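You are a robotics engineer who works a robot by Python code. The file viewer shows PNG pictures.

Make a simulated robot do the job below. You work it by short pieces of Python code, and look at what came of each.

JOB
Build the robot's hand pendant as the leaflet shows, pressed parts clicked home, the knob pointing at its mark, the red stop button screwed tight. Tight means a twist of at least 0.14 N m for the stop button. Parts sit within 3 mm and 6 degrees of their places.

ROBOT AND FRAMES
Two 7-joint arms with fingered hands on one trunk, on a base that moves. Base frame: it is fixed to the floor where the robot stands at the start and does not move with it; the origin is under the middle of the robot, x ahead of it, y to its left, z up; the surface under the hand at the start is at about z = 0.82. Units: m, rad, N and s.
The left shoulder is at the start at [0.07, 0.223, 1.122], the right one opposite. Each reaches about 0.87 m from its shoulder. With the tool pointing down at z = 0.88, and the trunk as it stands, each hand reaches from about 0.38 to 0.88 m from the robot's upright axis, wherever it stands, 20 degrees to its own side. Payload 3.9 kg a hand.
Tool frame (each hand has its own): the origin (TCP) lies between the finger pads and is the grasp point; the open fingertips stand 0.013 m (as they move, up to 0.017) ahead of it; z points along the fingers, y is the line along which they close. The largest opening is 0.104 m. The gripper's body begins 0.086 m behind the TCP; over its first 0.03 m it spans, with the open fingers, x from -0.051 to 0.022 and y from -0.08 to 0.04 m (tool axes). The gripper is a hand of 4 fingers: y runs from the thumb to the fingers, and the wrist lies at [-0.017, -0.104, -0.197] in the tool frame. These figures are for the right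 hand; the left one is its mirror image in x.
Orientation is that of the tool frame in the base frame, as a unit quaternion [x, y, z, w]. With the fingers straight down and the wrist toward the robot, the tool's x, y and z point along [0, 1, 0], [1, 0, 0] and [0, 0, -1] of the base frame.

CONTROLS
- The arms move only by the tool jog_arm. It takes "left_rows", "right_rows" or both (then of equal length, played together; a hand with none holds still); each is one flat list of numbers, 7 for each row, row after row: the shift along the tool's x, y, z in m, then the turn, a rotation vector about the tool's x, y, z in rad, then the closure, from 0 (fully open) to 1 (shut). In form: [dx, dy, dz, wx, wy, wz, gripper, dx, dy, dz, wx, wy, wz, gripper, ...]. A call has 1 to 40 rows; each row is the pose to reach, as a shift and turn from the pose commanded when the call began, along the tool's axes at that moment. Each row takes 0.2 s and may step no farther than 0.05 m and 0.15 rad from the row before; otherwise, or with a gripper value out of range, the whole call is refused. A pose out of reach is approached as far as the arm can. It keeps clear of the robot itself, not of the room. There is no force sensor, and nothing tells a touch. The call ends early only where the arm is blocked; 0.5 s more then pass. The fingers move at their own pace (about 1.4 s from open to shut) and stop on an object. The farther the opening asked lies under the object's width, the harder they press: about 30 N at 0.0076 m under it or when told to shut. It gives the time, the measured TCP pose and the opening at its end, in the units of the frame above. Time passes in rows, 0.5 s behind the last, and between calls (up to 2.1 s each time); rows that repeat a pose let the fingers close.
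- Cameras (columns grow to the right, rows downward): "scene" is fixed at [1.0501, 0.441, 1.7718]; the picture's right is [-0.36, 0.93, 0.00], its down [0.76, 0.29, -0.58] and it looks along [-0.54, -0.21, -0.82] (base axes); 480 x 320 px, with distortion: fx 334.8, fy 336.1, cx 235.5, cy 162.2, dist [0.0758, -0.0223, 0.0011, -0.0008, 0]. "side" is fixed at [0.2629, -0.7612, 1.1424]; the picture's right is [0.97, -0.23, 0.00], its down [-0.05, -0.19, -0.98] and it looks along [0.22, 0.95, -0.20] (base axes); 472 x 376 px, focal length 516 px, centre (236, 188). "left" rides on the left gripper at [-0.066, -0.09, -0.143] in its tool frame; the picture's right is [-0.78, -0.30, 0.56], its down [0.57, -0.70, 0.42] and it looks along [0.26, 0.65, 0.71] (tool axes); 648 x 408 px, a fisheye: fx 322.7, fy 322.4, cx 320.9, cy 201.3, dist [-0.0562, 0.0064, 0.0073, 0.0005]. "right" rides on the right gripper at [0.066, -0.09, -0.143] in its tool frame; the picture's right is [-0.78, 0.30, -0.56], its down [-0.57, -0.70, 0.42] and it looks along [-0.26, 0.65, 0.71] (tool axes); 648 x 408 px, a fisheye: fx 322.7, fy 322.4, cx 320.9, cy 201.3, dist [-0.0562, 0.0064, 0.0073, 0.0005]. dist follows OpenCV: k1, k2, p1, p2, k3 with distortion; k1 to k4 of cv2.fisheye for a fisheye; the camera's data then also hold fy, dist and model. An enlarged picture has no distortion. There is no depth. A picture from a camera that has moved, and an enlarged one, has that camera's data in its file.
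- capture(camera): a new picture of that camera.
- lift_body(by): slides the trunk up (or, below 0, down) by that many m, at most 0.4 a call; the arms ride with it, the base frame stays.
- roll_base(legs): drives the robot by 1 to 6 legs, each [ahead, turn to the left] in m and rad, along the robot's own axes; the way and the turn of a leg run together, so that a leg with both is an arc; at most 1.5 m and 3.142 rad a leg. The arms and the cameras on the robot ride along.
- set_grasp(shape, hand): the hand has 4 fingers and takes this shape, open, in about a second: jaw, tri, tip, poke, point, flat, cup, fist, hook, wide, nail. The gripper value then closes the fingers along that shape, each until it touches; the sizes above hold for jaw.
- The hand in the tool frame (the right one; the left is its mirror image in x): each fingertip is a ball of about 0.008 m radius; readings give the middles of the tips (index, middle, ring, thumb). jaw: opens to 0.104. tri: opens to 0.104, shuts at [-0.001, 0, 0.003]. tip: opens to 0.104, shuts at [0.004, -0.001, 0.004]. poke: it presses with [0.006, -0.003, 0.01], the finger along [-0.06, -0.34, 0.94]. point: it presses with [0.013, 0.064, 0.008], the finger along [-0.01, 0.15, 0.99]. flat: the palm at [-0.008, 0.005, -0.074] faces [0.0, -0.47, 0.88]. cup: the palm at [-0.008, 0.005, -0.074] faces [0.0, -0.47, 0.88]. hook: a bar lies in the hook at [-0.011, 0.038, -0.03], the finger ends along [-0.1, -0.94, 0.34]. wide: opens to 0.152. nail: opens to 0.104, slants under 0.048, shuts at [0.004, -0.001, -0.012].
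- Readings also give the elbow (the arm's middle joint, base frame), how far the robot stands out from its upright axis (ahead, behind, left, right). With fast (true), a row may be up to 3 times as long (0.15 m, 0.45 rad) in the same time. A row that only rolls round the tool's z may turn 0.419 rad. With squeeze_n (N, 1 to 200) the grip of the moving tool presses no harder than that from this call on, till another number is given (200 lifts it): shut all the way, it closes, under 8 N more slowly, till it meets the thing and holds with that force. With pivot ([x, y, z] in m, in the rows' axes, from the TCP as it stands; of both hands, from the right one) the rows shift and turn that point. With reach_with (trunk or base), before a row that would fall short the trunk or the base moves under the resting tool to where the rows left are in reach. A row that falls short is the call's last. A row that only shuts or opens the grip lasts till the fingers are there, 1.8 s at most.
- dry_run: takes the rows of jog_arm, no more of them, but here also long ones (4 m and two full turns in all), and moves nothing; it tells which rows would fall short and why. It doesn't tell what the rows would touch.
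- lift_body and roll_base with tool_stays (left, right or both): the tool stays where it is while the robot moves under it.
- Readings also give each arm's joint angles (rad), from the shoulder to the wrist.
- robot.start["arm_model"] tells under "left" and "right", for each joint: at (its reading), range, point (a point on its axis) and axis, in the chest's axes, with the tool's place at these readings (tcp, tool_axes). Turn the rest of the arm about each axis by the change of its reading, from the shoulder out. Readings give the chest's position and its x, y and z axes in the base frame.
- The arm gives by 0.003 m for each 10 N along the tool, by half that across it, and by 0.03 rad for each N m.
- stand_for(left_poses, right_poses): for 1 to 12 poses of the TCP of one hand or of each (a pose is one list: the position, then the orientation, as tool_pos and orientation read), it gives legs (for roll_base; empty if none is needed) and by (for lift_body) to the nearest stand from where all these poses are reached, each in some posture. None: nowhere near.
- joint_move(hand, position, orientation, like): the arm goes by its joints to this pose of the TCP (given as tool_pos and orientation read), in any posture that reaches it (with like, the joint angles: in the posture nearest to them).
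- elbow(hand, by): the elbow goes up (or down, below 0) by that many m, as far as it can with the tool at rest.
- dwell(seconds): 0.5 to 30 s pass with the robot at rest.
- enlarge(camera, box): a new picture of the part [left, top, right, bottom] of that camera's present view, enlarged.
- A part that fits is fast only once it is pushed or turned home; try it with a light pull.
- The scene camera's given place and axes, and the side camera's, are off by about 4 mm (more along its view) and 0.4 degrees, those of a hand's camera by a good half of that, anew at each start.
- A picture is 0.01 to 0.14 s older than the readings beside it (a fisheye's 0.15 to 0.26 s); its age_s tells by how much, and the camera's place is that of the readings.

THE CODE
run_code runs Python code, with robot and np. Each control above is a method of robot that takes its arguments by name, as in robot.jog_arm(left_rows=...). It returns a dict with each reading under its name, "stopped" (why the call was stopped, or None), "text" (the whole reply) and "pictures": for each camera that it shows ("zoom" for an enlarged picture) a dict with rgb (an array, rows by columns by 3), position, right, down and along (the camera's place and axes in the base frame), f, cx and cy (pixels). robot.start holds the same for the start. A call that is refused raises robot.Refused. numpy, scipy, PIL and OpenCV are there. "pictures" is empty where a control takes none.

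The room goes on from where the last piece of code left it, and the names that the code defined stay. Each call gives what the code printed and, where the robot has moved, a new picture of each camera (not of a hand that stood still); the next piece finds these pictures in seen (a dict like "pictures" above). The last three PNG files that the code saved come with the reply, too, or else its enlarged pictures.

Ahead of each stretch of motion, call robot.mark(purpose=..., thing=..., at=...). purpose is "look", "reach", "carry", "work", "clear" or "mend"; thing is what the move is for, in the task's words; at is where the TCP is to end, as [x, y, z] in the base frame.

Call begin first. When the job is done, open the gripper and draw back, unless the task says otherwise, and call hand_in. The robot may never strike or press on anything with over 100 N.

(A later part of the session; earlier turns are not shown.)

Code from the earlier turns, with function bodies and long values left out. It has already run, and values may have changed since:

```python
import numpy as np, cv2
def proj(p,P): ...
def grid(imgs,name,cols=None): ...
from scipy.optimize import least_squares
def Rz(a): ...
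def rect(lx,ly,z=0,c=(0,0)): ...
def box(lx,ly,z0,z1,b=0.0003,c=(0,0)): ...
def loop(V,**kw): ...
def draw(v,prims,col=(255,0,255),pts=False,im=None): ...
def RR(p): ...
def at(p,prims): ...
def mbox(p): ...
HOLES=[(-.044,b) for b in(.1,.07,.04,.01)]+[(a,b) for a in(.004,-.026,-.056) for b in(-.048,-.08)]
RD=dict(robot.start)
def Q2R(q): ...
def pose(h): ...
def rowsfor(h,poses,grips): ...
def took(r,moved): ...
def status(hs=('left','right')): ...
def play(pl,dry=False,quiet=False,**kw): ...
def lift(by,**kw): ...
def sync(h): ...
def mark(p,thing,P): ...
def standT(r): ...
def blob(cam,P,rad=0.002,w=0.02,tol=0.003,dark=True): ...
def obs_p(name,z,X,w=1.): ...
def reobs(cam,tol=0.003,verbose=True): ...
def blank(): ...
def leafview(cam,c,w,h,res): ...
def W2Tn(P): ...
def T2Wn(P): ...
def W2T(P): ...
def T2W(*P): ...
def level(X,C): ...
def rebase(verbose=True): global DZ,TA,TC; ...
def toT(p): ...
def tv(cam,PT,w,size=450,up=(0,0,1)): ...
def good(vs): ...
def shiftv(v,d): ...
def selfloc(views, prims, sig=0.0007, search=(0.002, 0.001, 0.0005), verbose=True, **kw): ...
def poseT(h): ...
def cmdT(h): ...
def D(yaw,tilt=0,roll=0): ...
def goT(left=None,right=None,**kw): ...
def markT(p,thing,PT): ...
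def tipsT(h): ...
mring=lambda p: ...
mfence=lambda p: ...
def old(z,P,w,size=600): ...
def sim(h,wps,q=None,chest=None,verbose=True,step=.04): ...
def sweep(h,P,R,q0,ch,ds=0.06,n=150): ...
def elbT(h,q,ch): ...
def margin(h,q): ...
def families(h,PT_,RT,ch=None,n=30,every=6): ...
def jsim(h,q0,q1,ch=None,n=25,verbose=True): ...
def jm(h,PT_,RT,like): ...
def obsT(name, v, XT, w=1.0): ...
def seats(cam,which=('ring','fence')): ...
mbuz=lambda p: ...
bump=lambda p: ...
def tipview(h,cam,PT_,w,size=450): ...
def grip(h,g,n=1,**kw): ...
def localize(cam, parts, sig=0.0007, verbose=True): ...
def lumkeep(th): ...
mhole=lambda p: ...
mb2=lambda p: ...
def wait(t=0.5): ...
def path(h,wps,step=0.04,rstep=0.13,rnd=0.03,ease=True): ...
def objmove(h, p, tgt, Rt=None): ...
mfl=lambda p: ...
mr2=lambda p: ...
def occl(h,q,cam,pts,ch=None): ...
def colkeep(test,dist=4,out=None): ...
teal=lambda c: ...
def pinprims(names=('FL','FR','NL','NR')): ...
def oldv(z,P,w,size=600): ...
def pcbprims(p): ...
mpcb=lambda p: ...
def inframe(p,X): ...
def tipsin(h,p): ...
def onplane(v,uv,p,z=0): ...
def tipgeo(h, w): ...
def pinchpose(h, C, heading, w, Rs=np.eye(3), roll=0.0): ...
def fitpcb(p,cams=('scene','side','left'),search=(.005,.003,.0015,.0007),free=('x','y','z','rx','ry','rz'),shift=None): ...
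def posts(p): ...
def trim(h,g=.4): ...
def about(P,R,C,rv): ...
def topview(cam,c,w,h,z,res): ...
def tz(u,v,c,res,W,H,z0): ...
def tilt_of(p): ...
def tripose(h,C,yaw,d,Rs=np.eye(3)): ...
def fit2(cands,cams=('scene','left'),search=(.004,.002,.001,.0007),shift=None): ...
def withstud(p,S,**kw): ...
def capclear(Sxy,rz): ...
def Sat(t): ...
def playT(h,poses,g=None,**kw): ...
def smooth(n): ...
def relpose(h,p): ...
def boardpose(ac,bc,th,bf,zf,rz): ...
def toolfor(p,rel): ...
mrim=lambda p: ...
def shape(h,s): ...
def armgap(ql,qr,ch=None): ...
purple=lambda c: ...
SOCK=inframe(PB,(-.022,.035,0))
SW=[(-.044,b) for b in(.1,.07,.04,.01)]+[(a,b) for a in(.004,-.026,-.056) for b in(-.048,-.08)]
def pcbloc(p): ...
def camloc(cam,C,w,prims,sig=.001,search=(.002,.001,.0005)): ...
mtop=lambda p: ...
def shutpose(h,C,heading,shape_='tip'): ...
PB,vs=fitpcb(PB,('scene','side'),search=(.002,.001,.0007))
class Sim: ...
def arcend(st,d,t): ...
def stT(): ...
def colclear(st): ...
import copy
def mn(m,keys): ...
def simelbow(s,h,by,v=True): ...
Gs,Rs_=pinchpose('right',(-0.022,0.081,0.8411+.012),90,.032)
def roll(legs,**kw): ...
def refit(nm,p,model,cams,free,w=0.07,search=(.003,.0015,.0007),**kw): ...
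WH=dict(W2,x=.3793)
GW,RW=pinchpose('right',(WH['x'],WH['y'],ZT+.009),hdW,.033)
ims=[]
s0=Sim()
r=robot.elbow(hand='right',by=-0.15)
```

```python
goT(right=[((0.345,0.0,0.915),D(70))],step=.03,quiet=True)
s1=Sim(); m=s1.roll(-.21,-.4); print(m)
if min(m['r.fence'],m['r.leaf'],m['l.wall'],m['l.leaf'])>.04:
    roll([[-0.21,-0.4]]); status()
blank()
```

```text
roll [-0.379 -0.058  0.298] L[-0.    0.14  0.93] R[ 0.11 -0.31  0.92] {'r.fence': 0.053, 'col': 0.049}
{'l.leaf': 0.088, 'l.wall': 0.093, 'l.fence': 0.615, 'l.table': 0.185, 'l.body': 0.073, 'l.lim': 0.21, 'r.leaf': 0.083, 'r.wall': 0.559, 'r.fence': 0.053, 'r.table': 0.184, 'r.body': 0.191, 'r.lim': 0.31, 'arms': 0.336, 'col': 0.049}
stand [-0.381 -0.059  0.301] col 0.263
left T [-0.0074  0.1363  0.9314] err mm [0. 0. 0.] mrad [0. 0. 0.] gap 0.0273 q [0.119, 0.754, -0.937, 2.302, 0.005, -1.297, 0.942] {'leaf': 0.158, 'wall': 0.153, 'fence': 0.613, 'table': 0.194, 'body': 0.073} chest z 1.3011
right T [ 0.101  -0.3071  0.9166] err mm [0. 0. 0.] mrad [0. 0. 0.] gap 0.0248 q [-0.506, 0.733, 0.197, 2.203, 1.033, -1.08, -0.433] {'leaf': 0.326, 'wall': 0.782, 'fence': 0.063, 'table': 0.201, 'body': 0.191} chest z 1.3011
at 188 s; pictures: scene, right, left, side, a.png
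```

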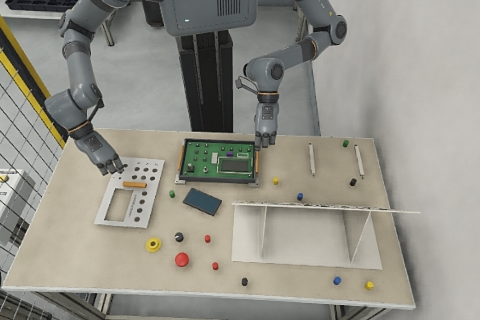

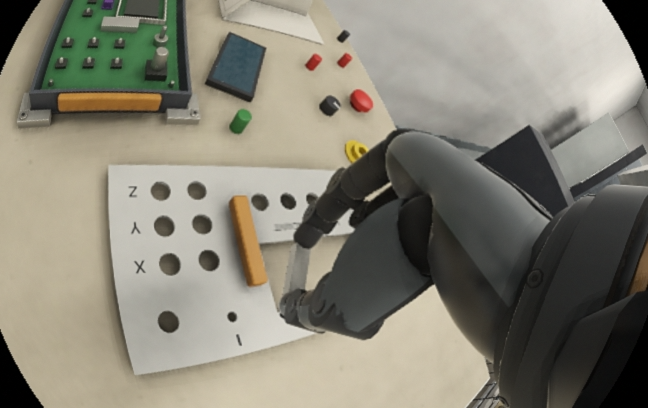

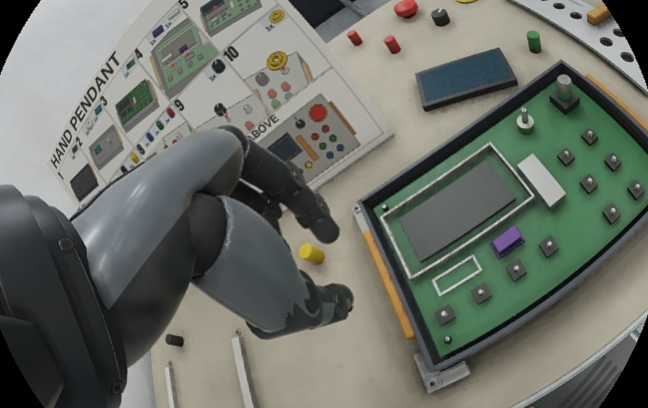

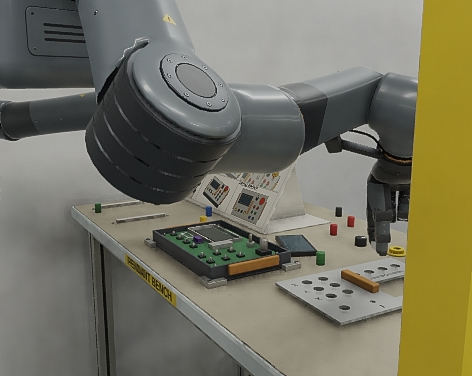

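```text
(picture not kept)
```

```python
wait()
print(SOCK if 'SOCK' in globals() else None, SW, HOLES)
r=fitpcb(PB); print(type(r))
t=tipsT('right'); Cm=(t[0]+t[3])/2; e=t[0]-t[3]
Wh=dict(WH,x=Cm[0],y=Cm[1],z=Cm[2]-.0100,rz=np.arctan2(e[1],e[0]),rx=0,ry=0)
ims=[]
for c in('right','side','scene'):
    v=tv(c,Cm-[0,0,.004],.06,450); ims.append(draw(v,mbox(Wh)) if not v.get('bad') else v['rgb'])
for c in('left','scene','side'):
    v=tv(c,(-.022,.075,.843),.08,450); ims.append(draw(v,mpcb(PB)))
grid(ims,'a.png',3)
```

```text
[-0.0215  0.0351  0.8412] [(-0.044, 0.1), (-0.044, 0.07), (-0.044, 0.04), (-0.044, 0.01), (0.004, -0.048), (0.004, -0.08), (-0.026, -0.048), (-0.026, -0.08), (-0.056, -0.048), (-0.056, -0.08)] [(-0.044, 0.1), (-0.044, 0.07), (-0.044, 0.04), (-0.044, 0.01), (0.004, -0.048), (0.004, -0.08), (-0.026, -0.048), (-0.026, -0.08), (-0.056, -0.048), (-0.056, -0.08)]
{'x': -0.0002, 'y': 0.0009, 'z': 0.8411, 'rx': 0.0012, 'ry': 0.002, 'rz': -0.0039} ['scene n=775 med=0.10', 'scene n=1434 med=0.10', 'side n=937 med=0.19', 'left n=442 med=0.83']
<class 'tuple'>
at 189 s; pictures: scene, side, a.png
```

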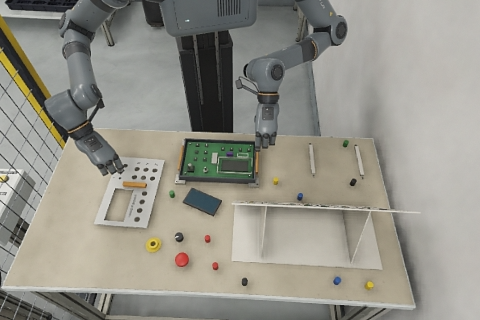

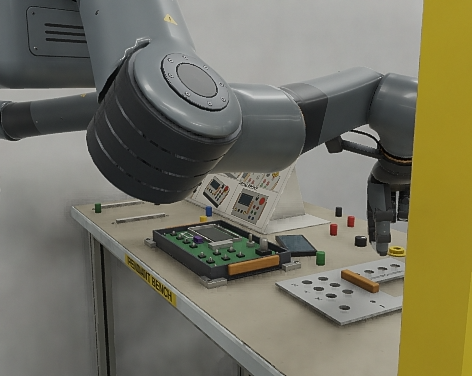

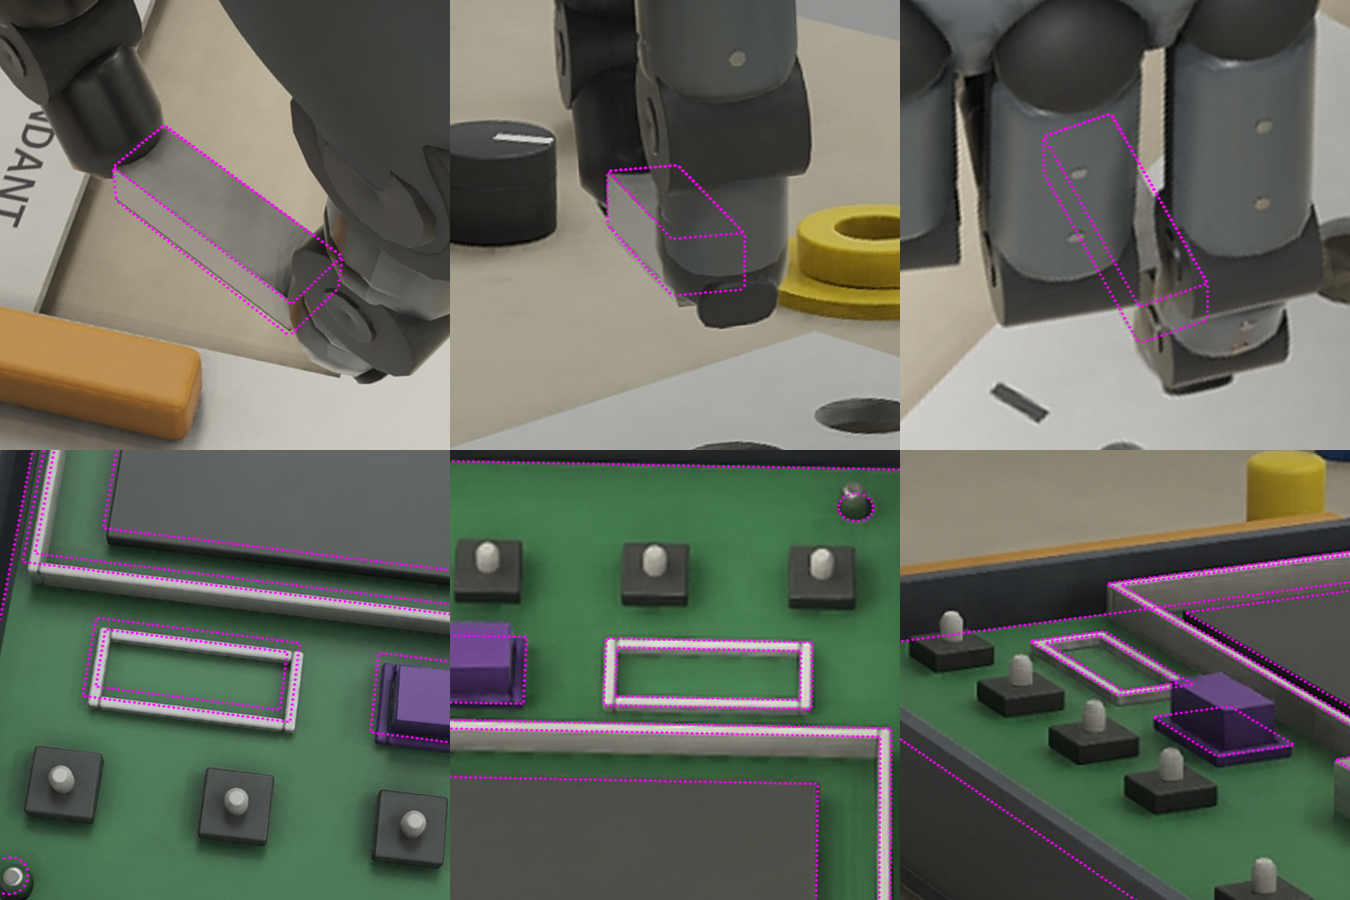

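```python
def carry(h,p,tgt,Rt,cmd=True):
    P,R=(cmdT if cmd else poseT)(h); Po=np.array([p['x'],p['y'],p['z']]); dR=Rt@RR(p).T
    return np.array(tgt)+dR@(P-Po),dR@R
def onB(a,b,z=0.): return RR(PB)@np.array([a,b,z])+[PB['x'],PB['y'],PB['z']]
SWh=onB(-.022,.080); Wh['z']=Cm[2]-.0105
Pq,Rq=carry('right',Wh,SWh+[0,0,.008],Rz(np.pi/2+PB['rz']),cmd=False); print(Pq,np.degrees(np.arctan2(Rq[1,1],Rq[0,1])))
wr=[((0.02,-0.05,0.915),Rq),(Pq+[0,-.005,.035],Rq),(Pq,Rq,None,.012)]; wl=[((0.01,0.29,0.94),D(-15))]
s1=Sim(); s1.jog('left',wl); print(s1.jog('right',wr))
markT('carry','white plug',Pq-[0,0,.007])
goT(right=wr,left=wl,step=.035)
wait()
t=tipsT('right'); Cm=(t[0]+t[3])/2; e=t[0]-t[3]
Wh=dict(WH,x=Cm[0],y=Cm[1],z=Cm[2]-.0105,rz=np.arctan2(e[1],e[0]),rx=0,ry=0); print(Wh)
ims=[]; V={}
for c in('right','side','scene','left'):
    v=V[c]=tv(c,Cm-[0,0,.009],.075,500); ims.append(draw(v,mpcb(PB),(0,255,255),im=draw(v,mbox(Wh))) if not v.get('bad') else v['rgb'])
grid(ims,'a.png',2)
```

```text
[-0.0175  0.0845  0.8631] 77.90226168327223
jog left q=[0.12, 1.25, -0.64, 2.23, 0.73, -0.78, 0.44] elb=[-0.41  0.44  1.2 ] {'l.lim': 0.19, 'r.fence': 0.06}
jog right q=[0.01, 0.35, -0.84, 2.03, 0.33, -1.13, -0.15] elb=[-0.2  -0.32  1.02] {'r.fence': 0.06, 'r.body': 0.054, 'r.lim': 0.15}
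{'l.leaf': 0.14, 'l.wall': 0.07, 'l.fence': 0.707, 'l.table': 0.217, 'l.body': 0.205, 'l.lim': 0.28, 'r.leaf': 0.132, 'r.wall': 0.443, 'r.fence': 0.06, 'r.table': 0.109, 'r.body': 0.054, 'r.lim': 0.15, 'arms': 0.131, 'col': 0.263, 'err': 9}
left T [0.0093 0.2903 0.939 ] err mm [-0.7  0.3 -1. ] mrad [ 4.  0. -1.] gap 0.0273 q [0.106, 1.241, -0.63, 2.227, 0.721, -0.787, 0.44] {'leaf': 0.139, 'wall': 0.072, 'fence': 0.706, 'table': 0.215, 'body': 0.205} chest z 1.3013
right T [-0.0156  0.0834  0.8628] err mm [ 1.9 -1.1 -0.3] mrad [ 2.  8. -4.] gap 0.0248 q [0.026, 0.349, -0.838, 2.026, 0.349, -1.133, -0.147] {'leaf': 0.129, 'wall': 0.445, 'fence': 0.182, 'table': 0.109, 'body': 0.064} chest z 1.3013
{'x': np.float64(-0.020706643851192696), 'y': np.float64(0.07980408864734423), 'z': np.float64(0.8491018691926895), 'rz': np.float64(1.5305951785436096), 'lx': 0.032, 'ly': 0.01, 'h': 0.0093, 'rx': 0, 'ry': 0}
at 193 s; pictures: scene, right, left, side, a.png
```

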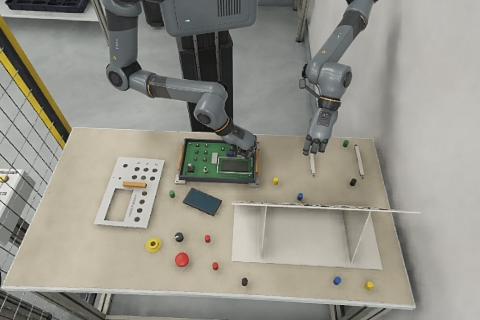

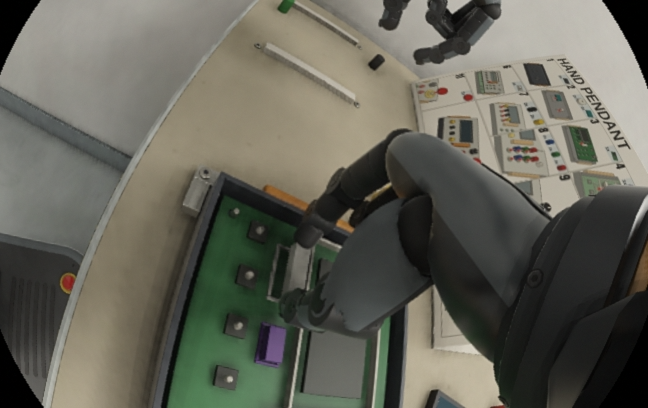

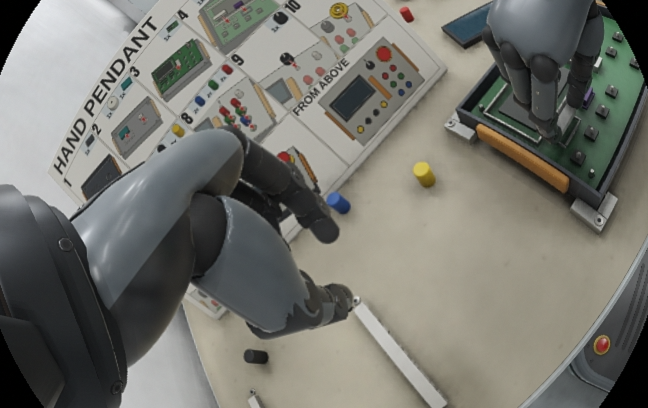

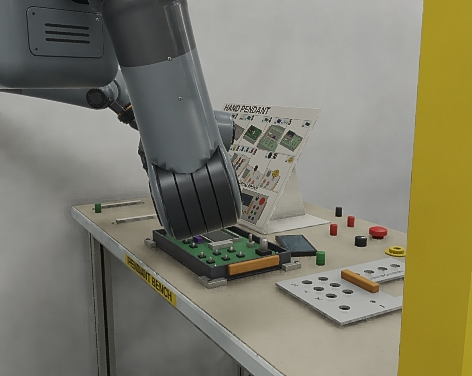

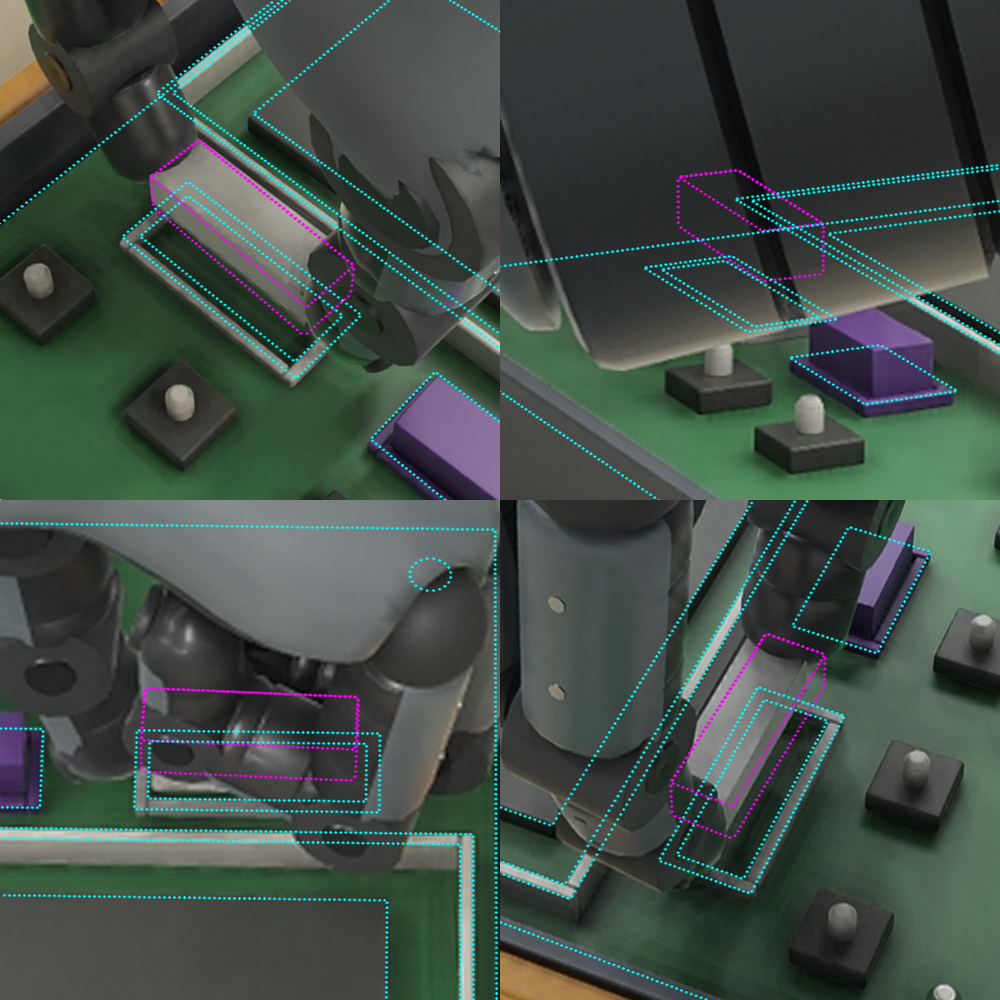

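```python
print(mtop(Wh)[0].keys(), len(mtop(Wh)))
def swprims(): 
    pr=[]
    for a,b in SW: pr+=[loop(rect(.012,.012,.0035,(a,b)))]
    return pr
sr,vr=camloc('right',onB(-.025,.06),.12,mpcb(PB)); sl,vl=camloc('left',onB(-.01,.07),.12,mpcb(PB)); print(sr*1e3,sl*1e3)
vs=[shiftv(tv('right',Cm-[0,0,.005],.05,600),sr),shiftv(tv('left',Cm-[0,0,.005],.05,600),sl),tv('scene',Cm-[0,0,.008],.05,600)]
ims=[draw(v,mpcb(PB),(0,255,255),im=draw(v,mbox(Wh))) for v in vs]
grid(ims+[v['rgb'] for v in vs],'a.png',3)
```

```text
dict_keys(['k', 'V', 'r']) 1
{'x': -0.001, 'y': -0.0002, 'z': -0.0003} ['right n=907 med=0.09']
shift [0.98 0.24 0.32] tool [-0.91  0.44 -0.32]
{'x': -0.0004, 'y': 0.0001, 'z': 0.0004} ['left n=696 med=0.14']
shift [ 0.42 -0.12 -0.44] tool [-0.    0.44  0.44]
[0.9837 0.237  0.3155] [ 0.4222 -0.1165 -0.4405]
at 193 s; pictures: a.png
```

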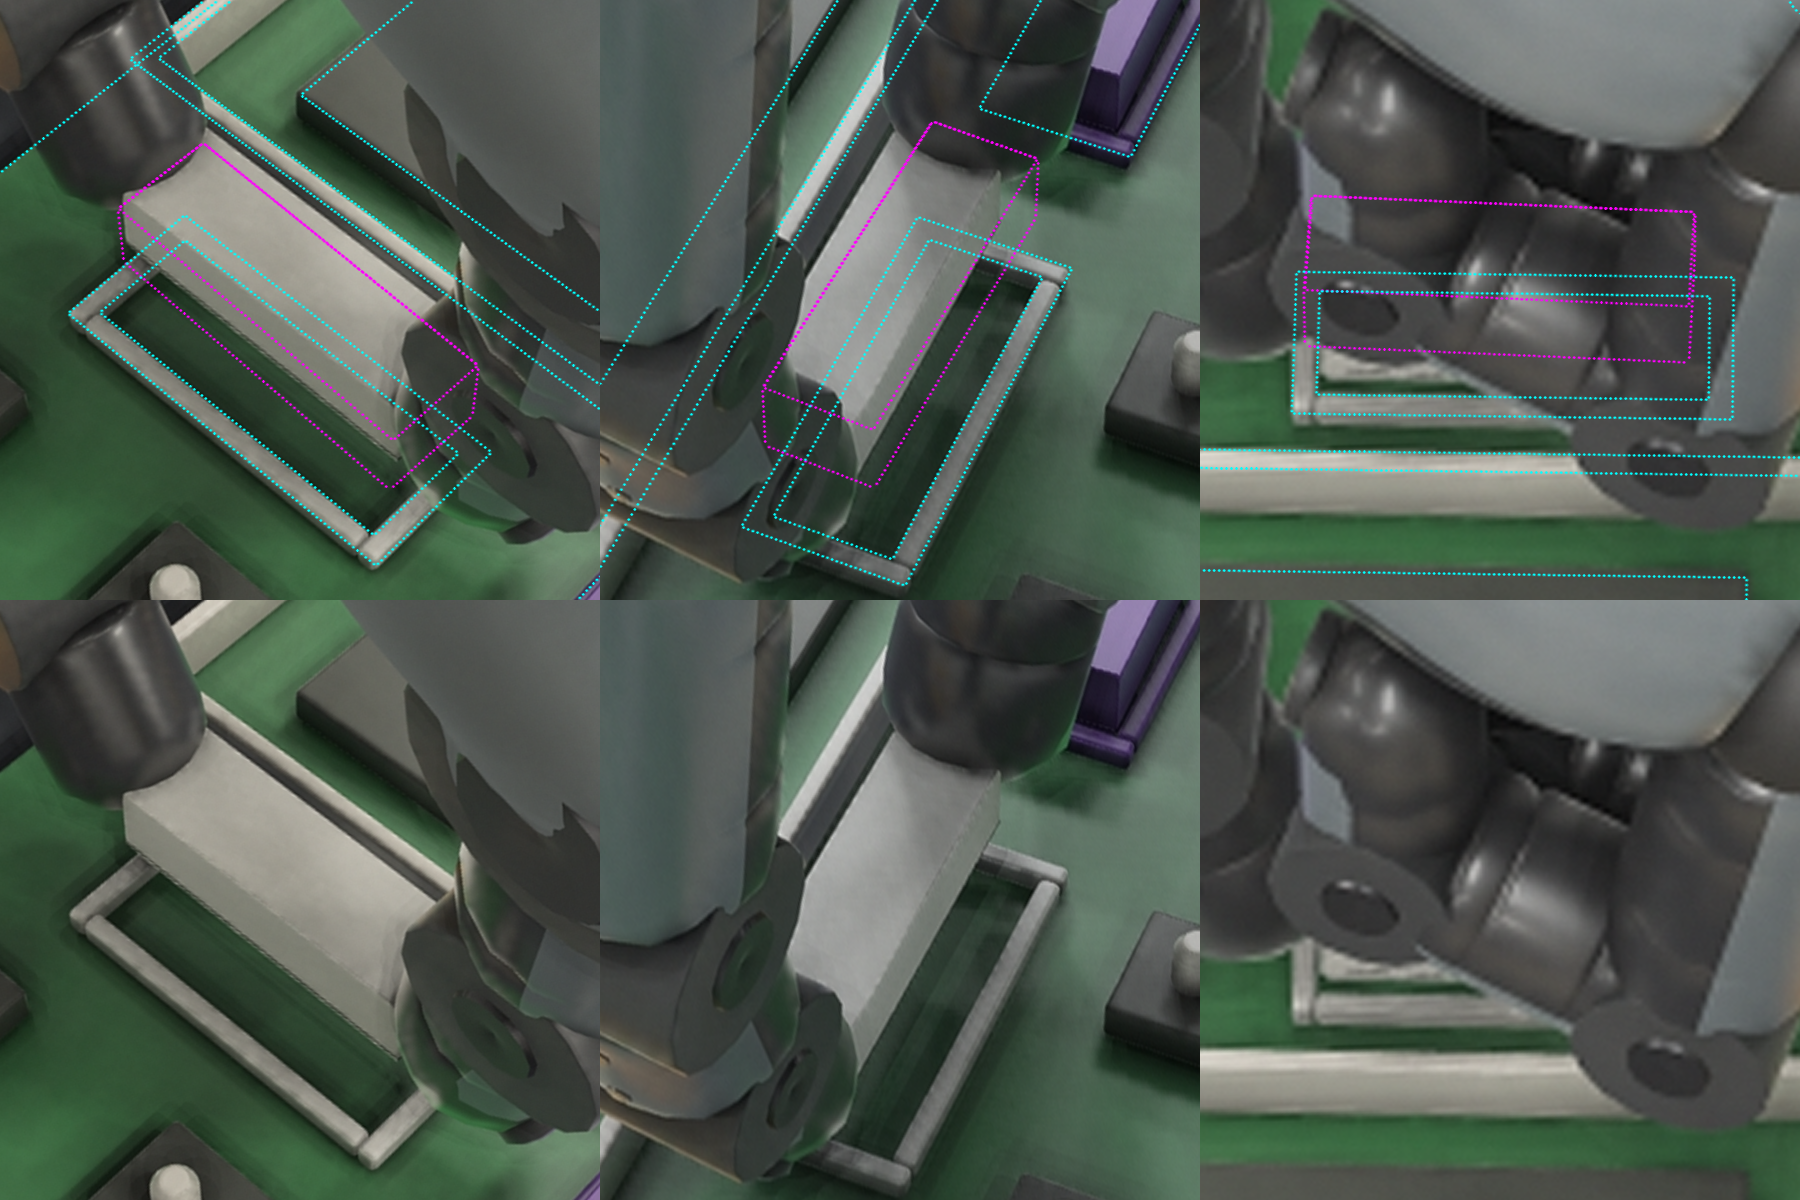

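```python
def linefit(p0,free,obs,prior=None):
    # obs: (view, fn(p)->(A,B) or (A,), [(u,v),...]) in object coords
    def f(x):
        p=dict(p0); p.update({k:p0[k]+x[i]*(.02 if k in('rx','ry','rz') else .001) for i,k in enumerate(free)}); r=[]
        for v,fn,uvs in obs:
            X=np.array(fn(p))@RR(p).T+[p['x'],p['y'],p['z']]; u=proj(v,X); mpp=((X[0]-v['position'])@v['along'])/v['f']*1e3
            for q in uvs:
                if len(X)==1: r+=list((u[0]-q)*mpp)
                else: d=(u[1]-u[0])/np.linalg.norm(u[1]-u[0]); w=np.array(q)-u[0]; r.append((d[0]*w[1]-d[1]*w[0])*mpp)
        f.p=p; f.r=np.array(r)
        return np.r_[r,[(p[k]-p0[k])/s*.2 for k,s in (prior or {}).items()],x*.003]
    s=least_squares(f,np.zeros(len(free))); f(s.x); print({k:round(float(f.p[k]),4) for k in free},np.round(f.r,2)); return f.p
# object x is +b, object y is -a
E=lambda y,z:(lambda p:[(-.016,y,z(p)),(.016,y,z(p))]); top=lambda p:.0093; low=lambda p:p['hb']
obs=[(vs[0],E(.005,top),[(124,193),(396,410)]),(vs[0],E(.005,low),[(126,243),(400,455)]),(vs[0],E(-.005,top),[(208,128),(446,303)]),
 (vs[0],lambda p:[(.016,.005,.0093)],[(124,193)]),(vs[1],E(.005,top),[(400,172),(250,420)]),(vs[1],E(.005,low),[(400,225),(260,465)]),(vs[1],E(-.005,top),[(293,135),(203,280)]),
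 (vs[1],lambda p:[(-.016,.005,.0093)],[(400,170)]),(vs[2],E(-.005,low),[(130,378),(230,380)])]
Wf=linefit(dict(Wh,hb=.002),['x','y','z','rx','ry','rz','hb'],obs,prior=dict(hb=.0005,rx=.05,ry=.1))
print(SWh, np.pi/2+PB['rz'])
mplug=lambda p: at(p,[box(.032,.010,p['hb'],.0093),loop(rect(.032,.010,.0093))])
grid([draw(v,mpcb(PB),(0,255,255),im=draw(v,mplug(Wf))) for v in vs],'a.png',3)
```

```text
{'x': -0.018, 'y': 0.0814, 'z': 0.8478, 'rx': -0.0377, 'ry': 0.0007, 'rz': 1.5398, 'hb': 0.002} [-0.03 -0.11 -0.25  0.31 -0.09  0.25  0.01 -0.04 -0.12  0.35 -0.16  0.04 -0.15 -0.   -0.02 -0.04  0.15 -0.16]
[-0.0219  0.0809  0.8412] 1.5669767254612523
at 193 s; pictures: a.png
```

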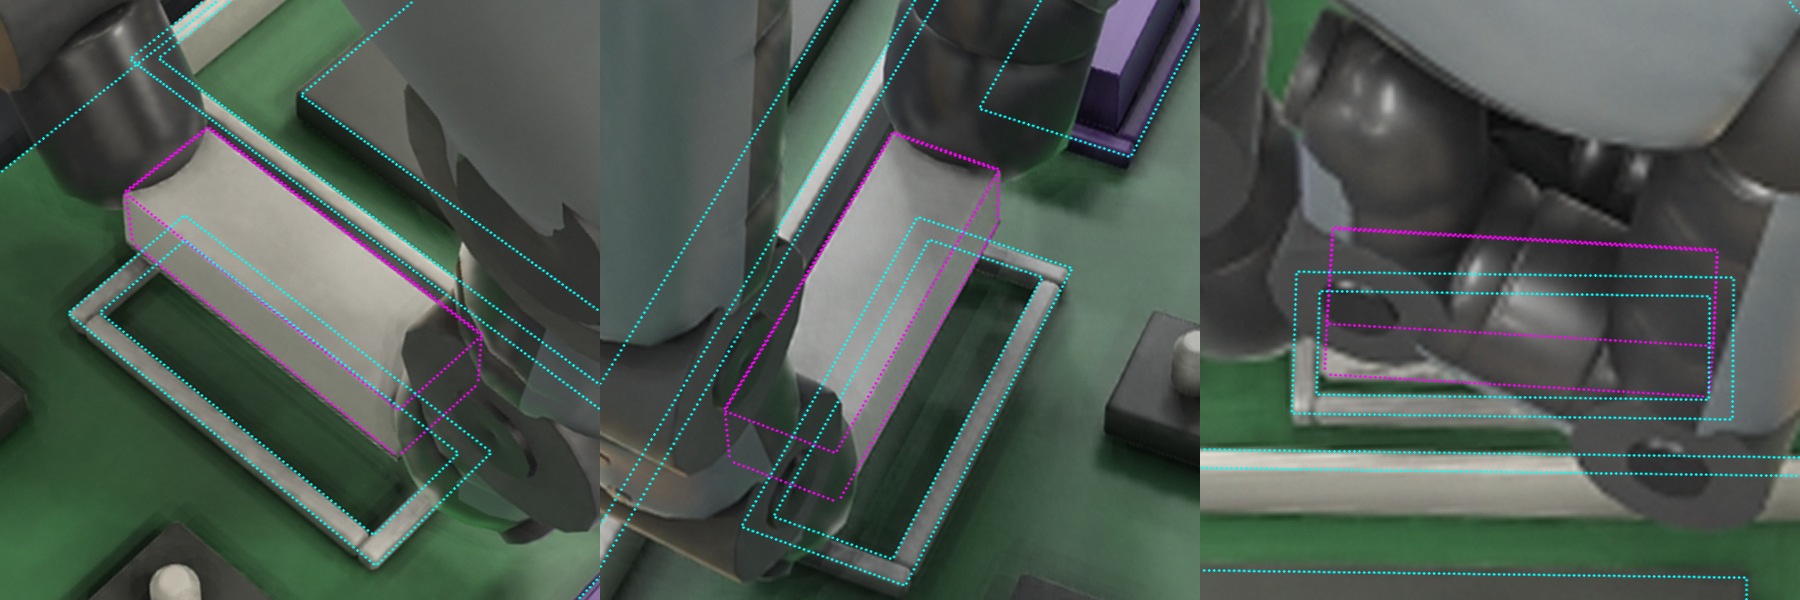

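```python
Wf['rx']=-.025
Pq,Rq=carry('right',Wf,SWh+[0,0,.0032],Rz(np.pi/2+PB['rz'])); P,R=cmdT('right')
goT(right=[(Pq+[0,0,.002],Rq,None,.004),(Pq,Rq,None,.003)]); wait()
Wg=dict(Wf,x=SWh[0],y=SWh[1],z=SWh[2]+.0032,rx=0,ry=0,rz=np.pi/2+PB['rz'])
sr,vr=camloc('right',onB(-.025,.06),.12,mpcb(PB)); sl,vl=camloc('left',onB(-.01,.07),.12,mpcb(PB))
C=SWh+[0,0,.007]
vs=[shiftv(tv('right',C,.05,600),sr),shiftv(tv('left',C,.05,600),sl),tv('scene',C,.05,600)]
ims=[draw(v,mpcb(PB),(0,255,255),im=draw(v,mplug(Wg))) for v in vs]
grid(ims+[v['rgb'] for v in vs],'a.png',3)
```

```text
right T [-0.0204  0.0833  0.8583] err mm [ 1.1 -0.4 -1.5] mrad [-5.  7. -5.] gap 0.0248 q [0.016, 0.365, -0.84, 2.032, 0.377, -1.105, -0.178] {'leaf': 0.133, 'wall': 0.447, 'fence': 0.177, 'table': 0.11, 'body': 0.065} chest z 1.3013
{'x': -0.0006, 'y': -0.0, 'z': 0.0009} ['right n=897 med=0.09']
shift [ 0.59  0.04 -0.86] tool [-0.58  0.14  0.86]
{'x': -0.0005, 'y': 0.0001, 'z': 0.0005} ['left n=580 med=0.14']
shift [ 0.47 -0.07 -0.49] tool [0.05 0.48 0.49]
at 194 s; pictures: scene, right, side, a.png
```

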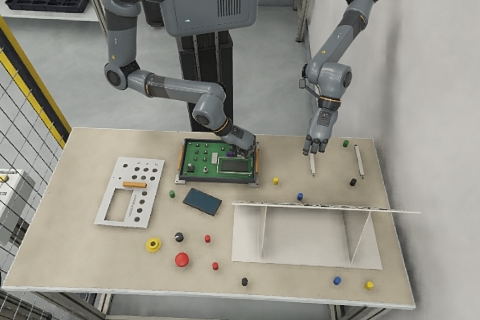

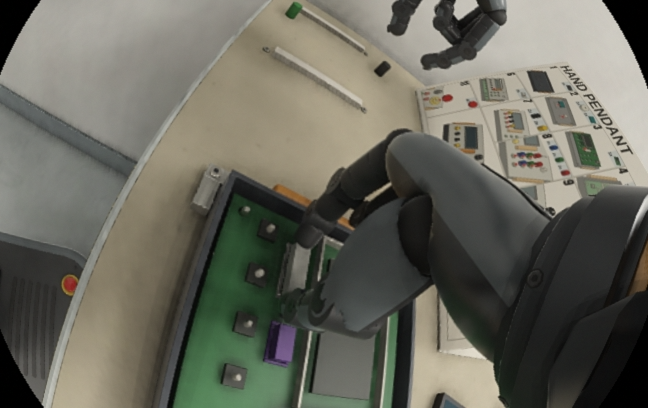

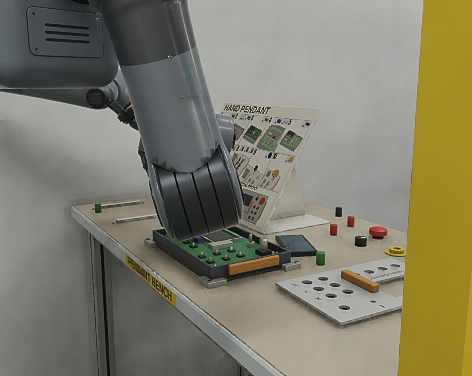

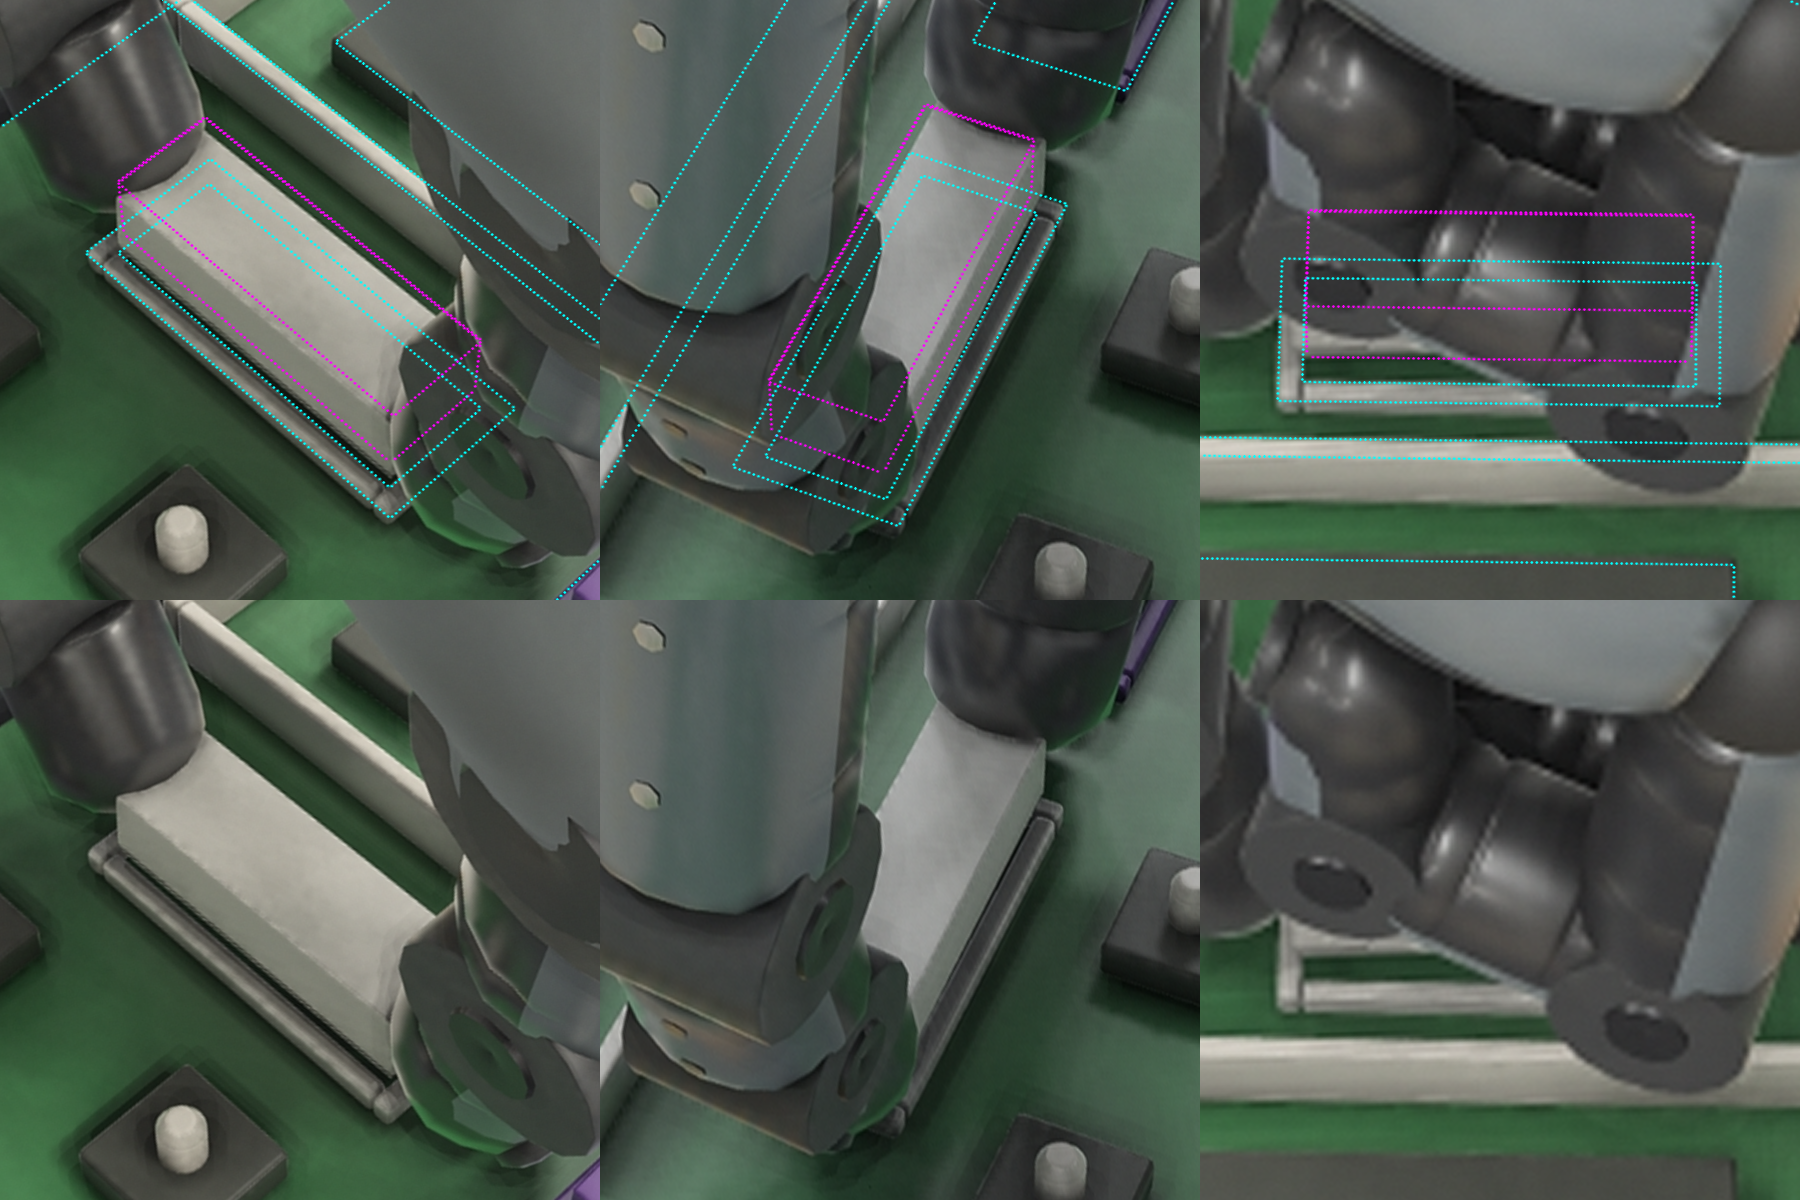

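```python
P,R=cmdT('right')
goT(right=[(P+[.0009,0,-.0005],R,None,.001),(P+[.0009,0,-.0028],R,None,.0012)]); wait()
Wg=dict(Wg,z=SWh[2]+.0013)
sr,vr=camloc('right',onB(-.025,.06),.12,mpcb(PB))
vs=[shiftv(tv('right',C,.05,600),sr),shiftv(tv('left',C,.05,600),sl),tv('scene',C,.05,600)]
ims=[draw(v,mpcb(PB),(0,255,255),im=draw(v,mplug(Wg))) for v in vs]
print(RD['right_fingertips'],tipsT('right').round(4))
grid(ims+[v['rgb'] for v in vs],'a.png',3)
```

```text
right T [-0.0203  0.0836  0.8567] err mm [ 0.3 -0.1 -0.3] mrad [-3.  7. -5.] gap 0.0248 q [0.017, 0.363, -0.84, 2.023, 0.377, -1.096, -0.18] {'leaf': 0.131, 'wall': 0.446, 'fence': 0.177, 'table': 0.11, 'body': 0.066} chest z 1.3013
{'x': -0.0014, 'y': -0.0007, 'z': -0.0003} ['right n=904 med=0.10']
shift [1.4  0.73 0.26] tool [-1.24  0.98 -0.26]
[[0.008, 0.0167, 0.004], [-0.0117, -0.0028, -0.0543], [-0.0299, -0.0067, -0.0609], [-0.0005, -0.0261, 0.0024]] [[-0.025   0.1016  0.853 ]
 [-0.0091  0.0777  0.9109]
 [ 0.0081  0.0704  0.9173]
 [-0.0247  0.0579  0.8539]]
at 196 s; pictures: scene, side, a.png
```

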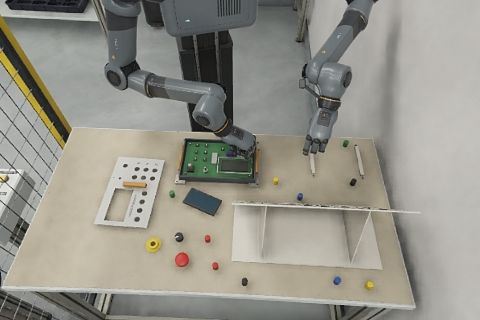

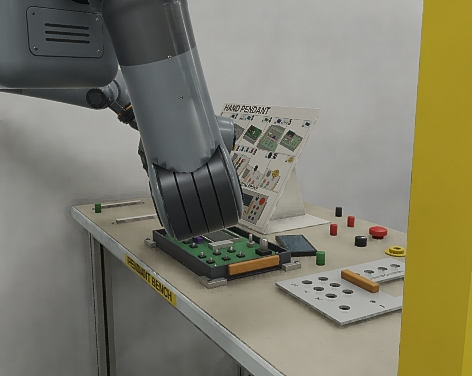

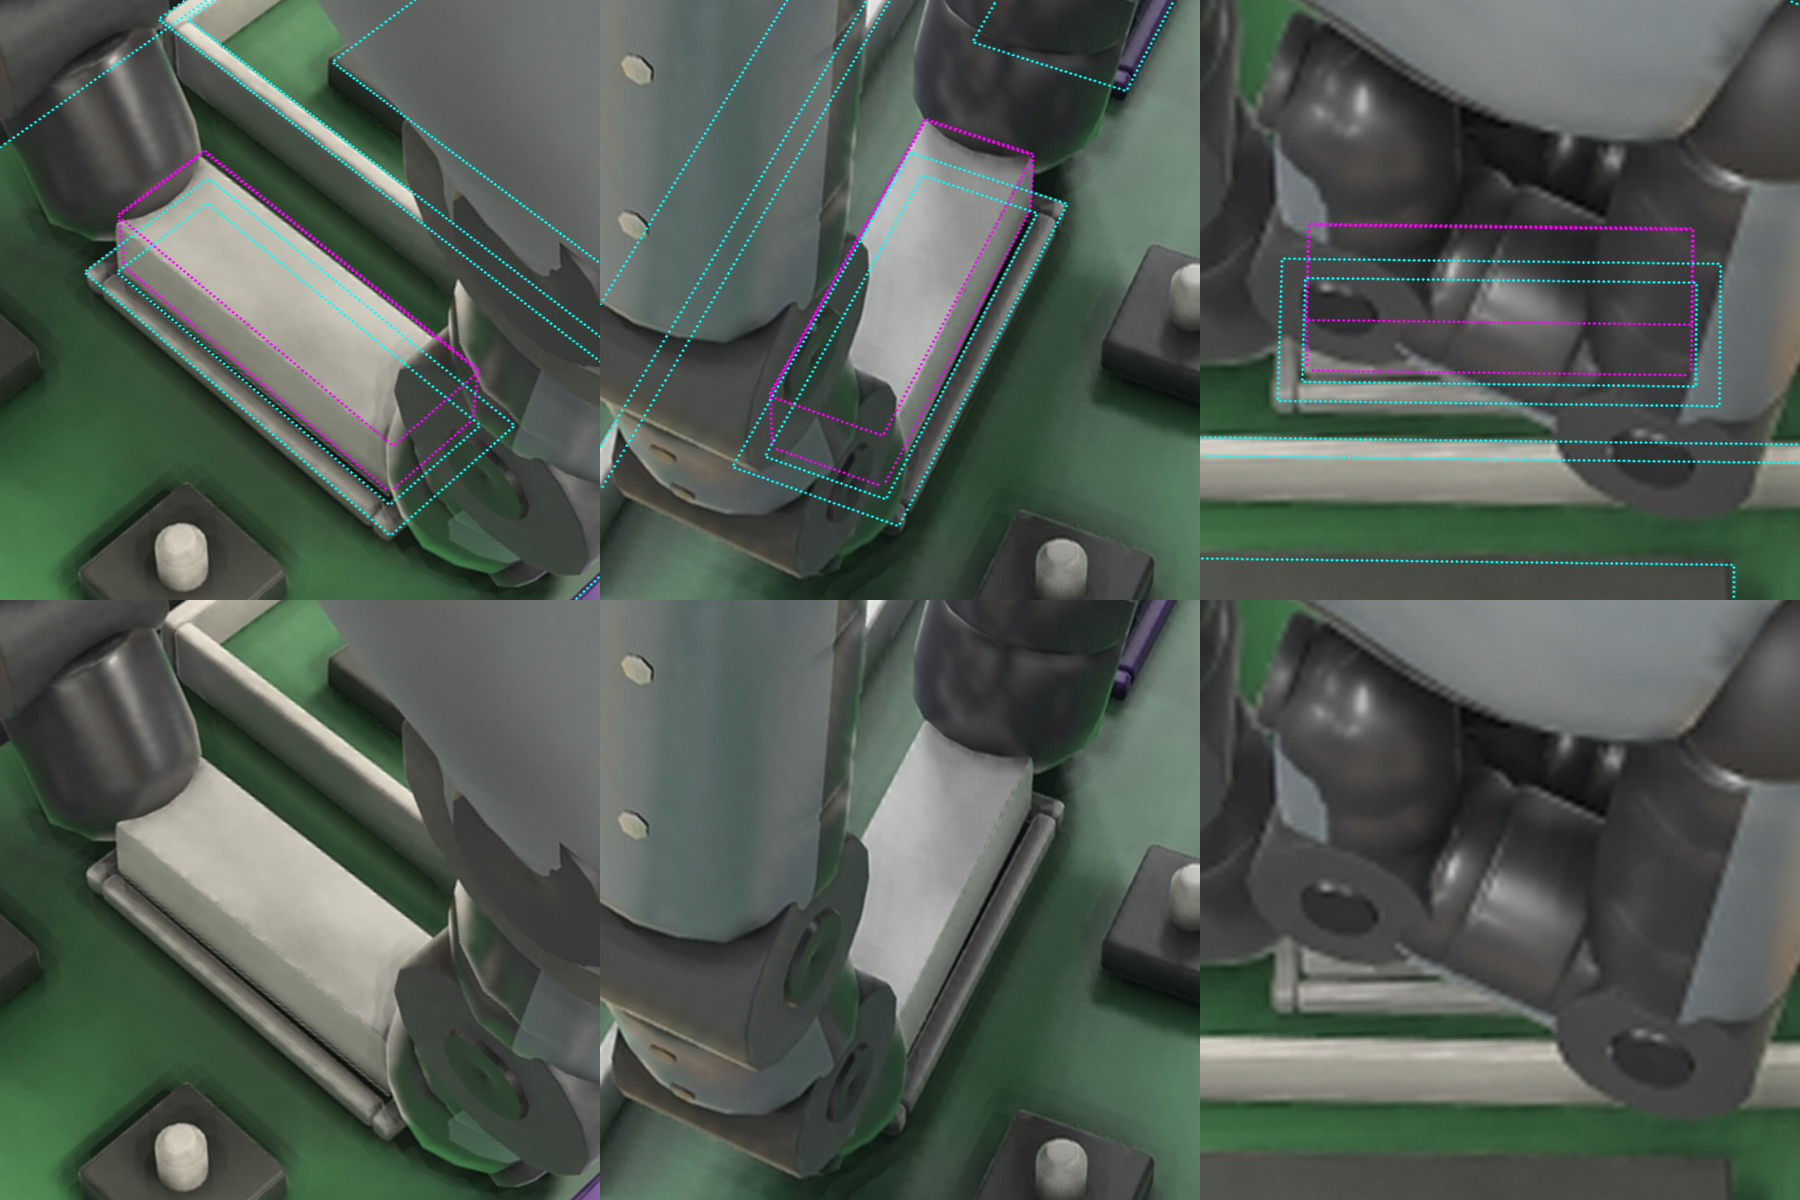

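```python
P,R=cmdT('right'); ey=R[:,1]
Ctop=SWh+[0,0,.0093+.0012]
Pp,Rp=shutpose('right',Ctop+[0,0,.008],90+np.degrees(PB['rz'])); print(Pp,np.degrees(np.arctan2(Rp[1,1],Rp[0,1])))
tipsS=np.array([[.007,.008,.004],[0,-.009,.003]])@Rp.T+Pp; print(tipsS,Ctop)
markT('work','white plug',Pp)
Po=P-.0047*ey
playT('right',[(P-.002*ey,R),(Po,R),(Po,R),(Po+[0,0,.004],R),(Po+[0,0,.010],R)],g=[.66]*5)
print(RD['right_fingertips'])
wait()
vs=[shiftv(tv('right',C,.05,500),sr),shiftv(tv('left',C,.05,500),sl),tv('scene',C,.05,500)]
grid([draw(v,mplug(Wg)) for v in vs],'a.png',3)
```

```text
[-0.0183  0.081   0.8717] 75.78115296415965
[[-0.0231  0.0905  0.8677]
 [-0.0205  0.0723  0.8687]] [-0.0219  0.0809  0.8517]
right T [-0.0205  0.0795  0.8639] err mm [ 0.9  0.4 -3. ] mrad [-8.  6. -5.] gap 0.0395 q [0.012, 0.377, -0.833, 2.058, 0.382, -1.119, -0.175] {'leaf': 0.135, 'wall': 0.451, 'fence': 0.173, 'table': 0.111, 'body': 0.064} chest z 1.3013
[[0.0086, 0.0235, 0.0041], [-0.0115, -0.0029, -0.0506], [-0.0299, -0.007, -0.0581], [-0.0002, -0.0299, 0.0031]]
at 198 s; pictures: scene, right, side, a.png
```

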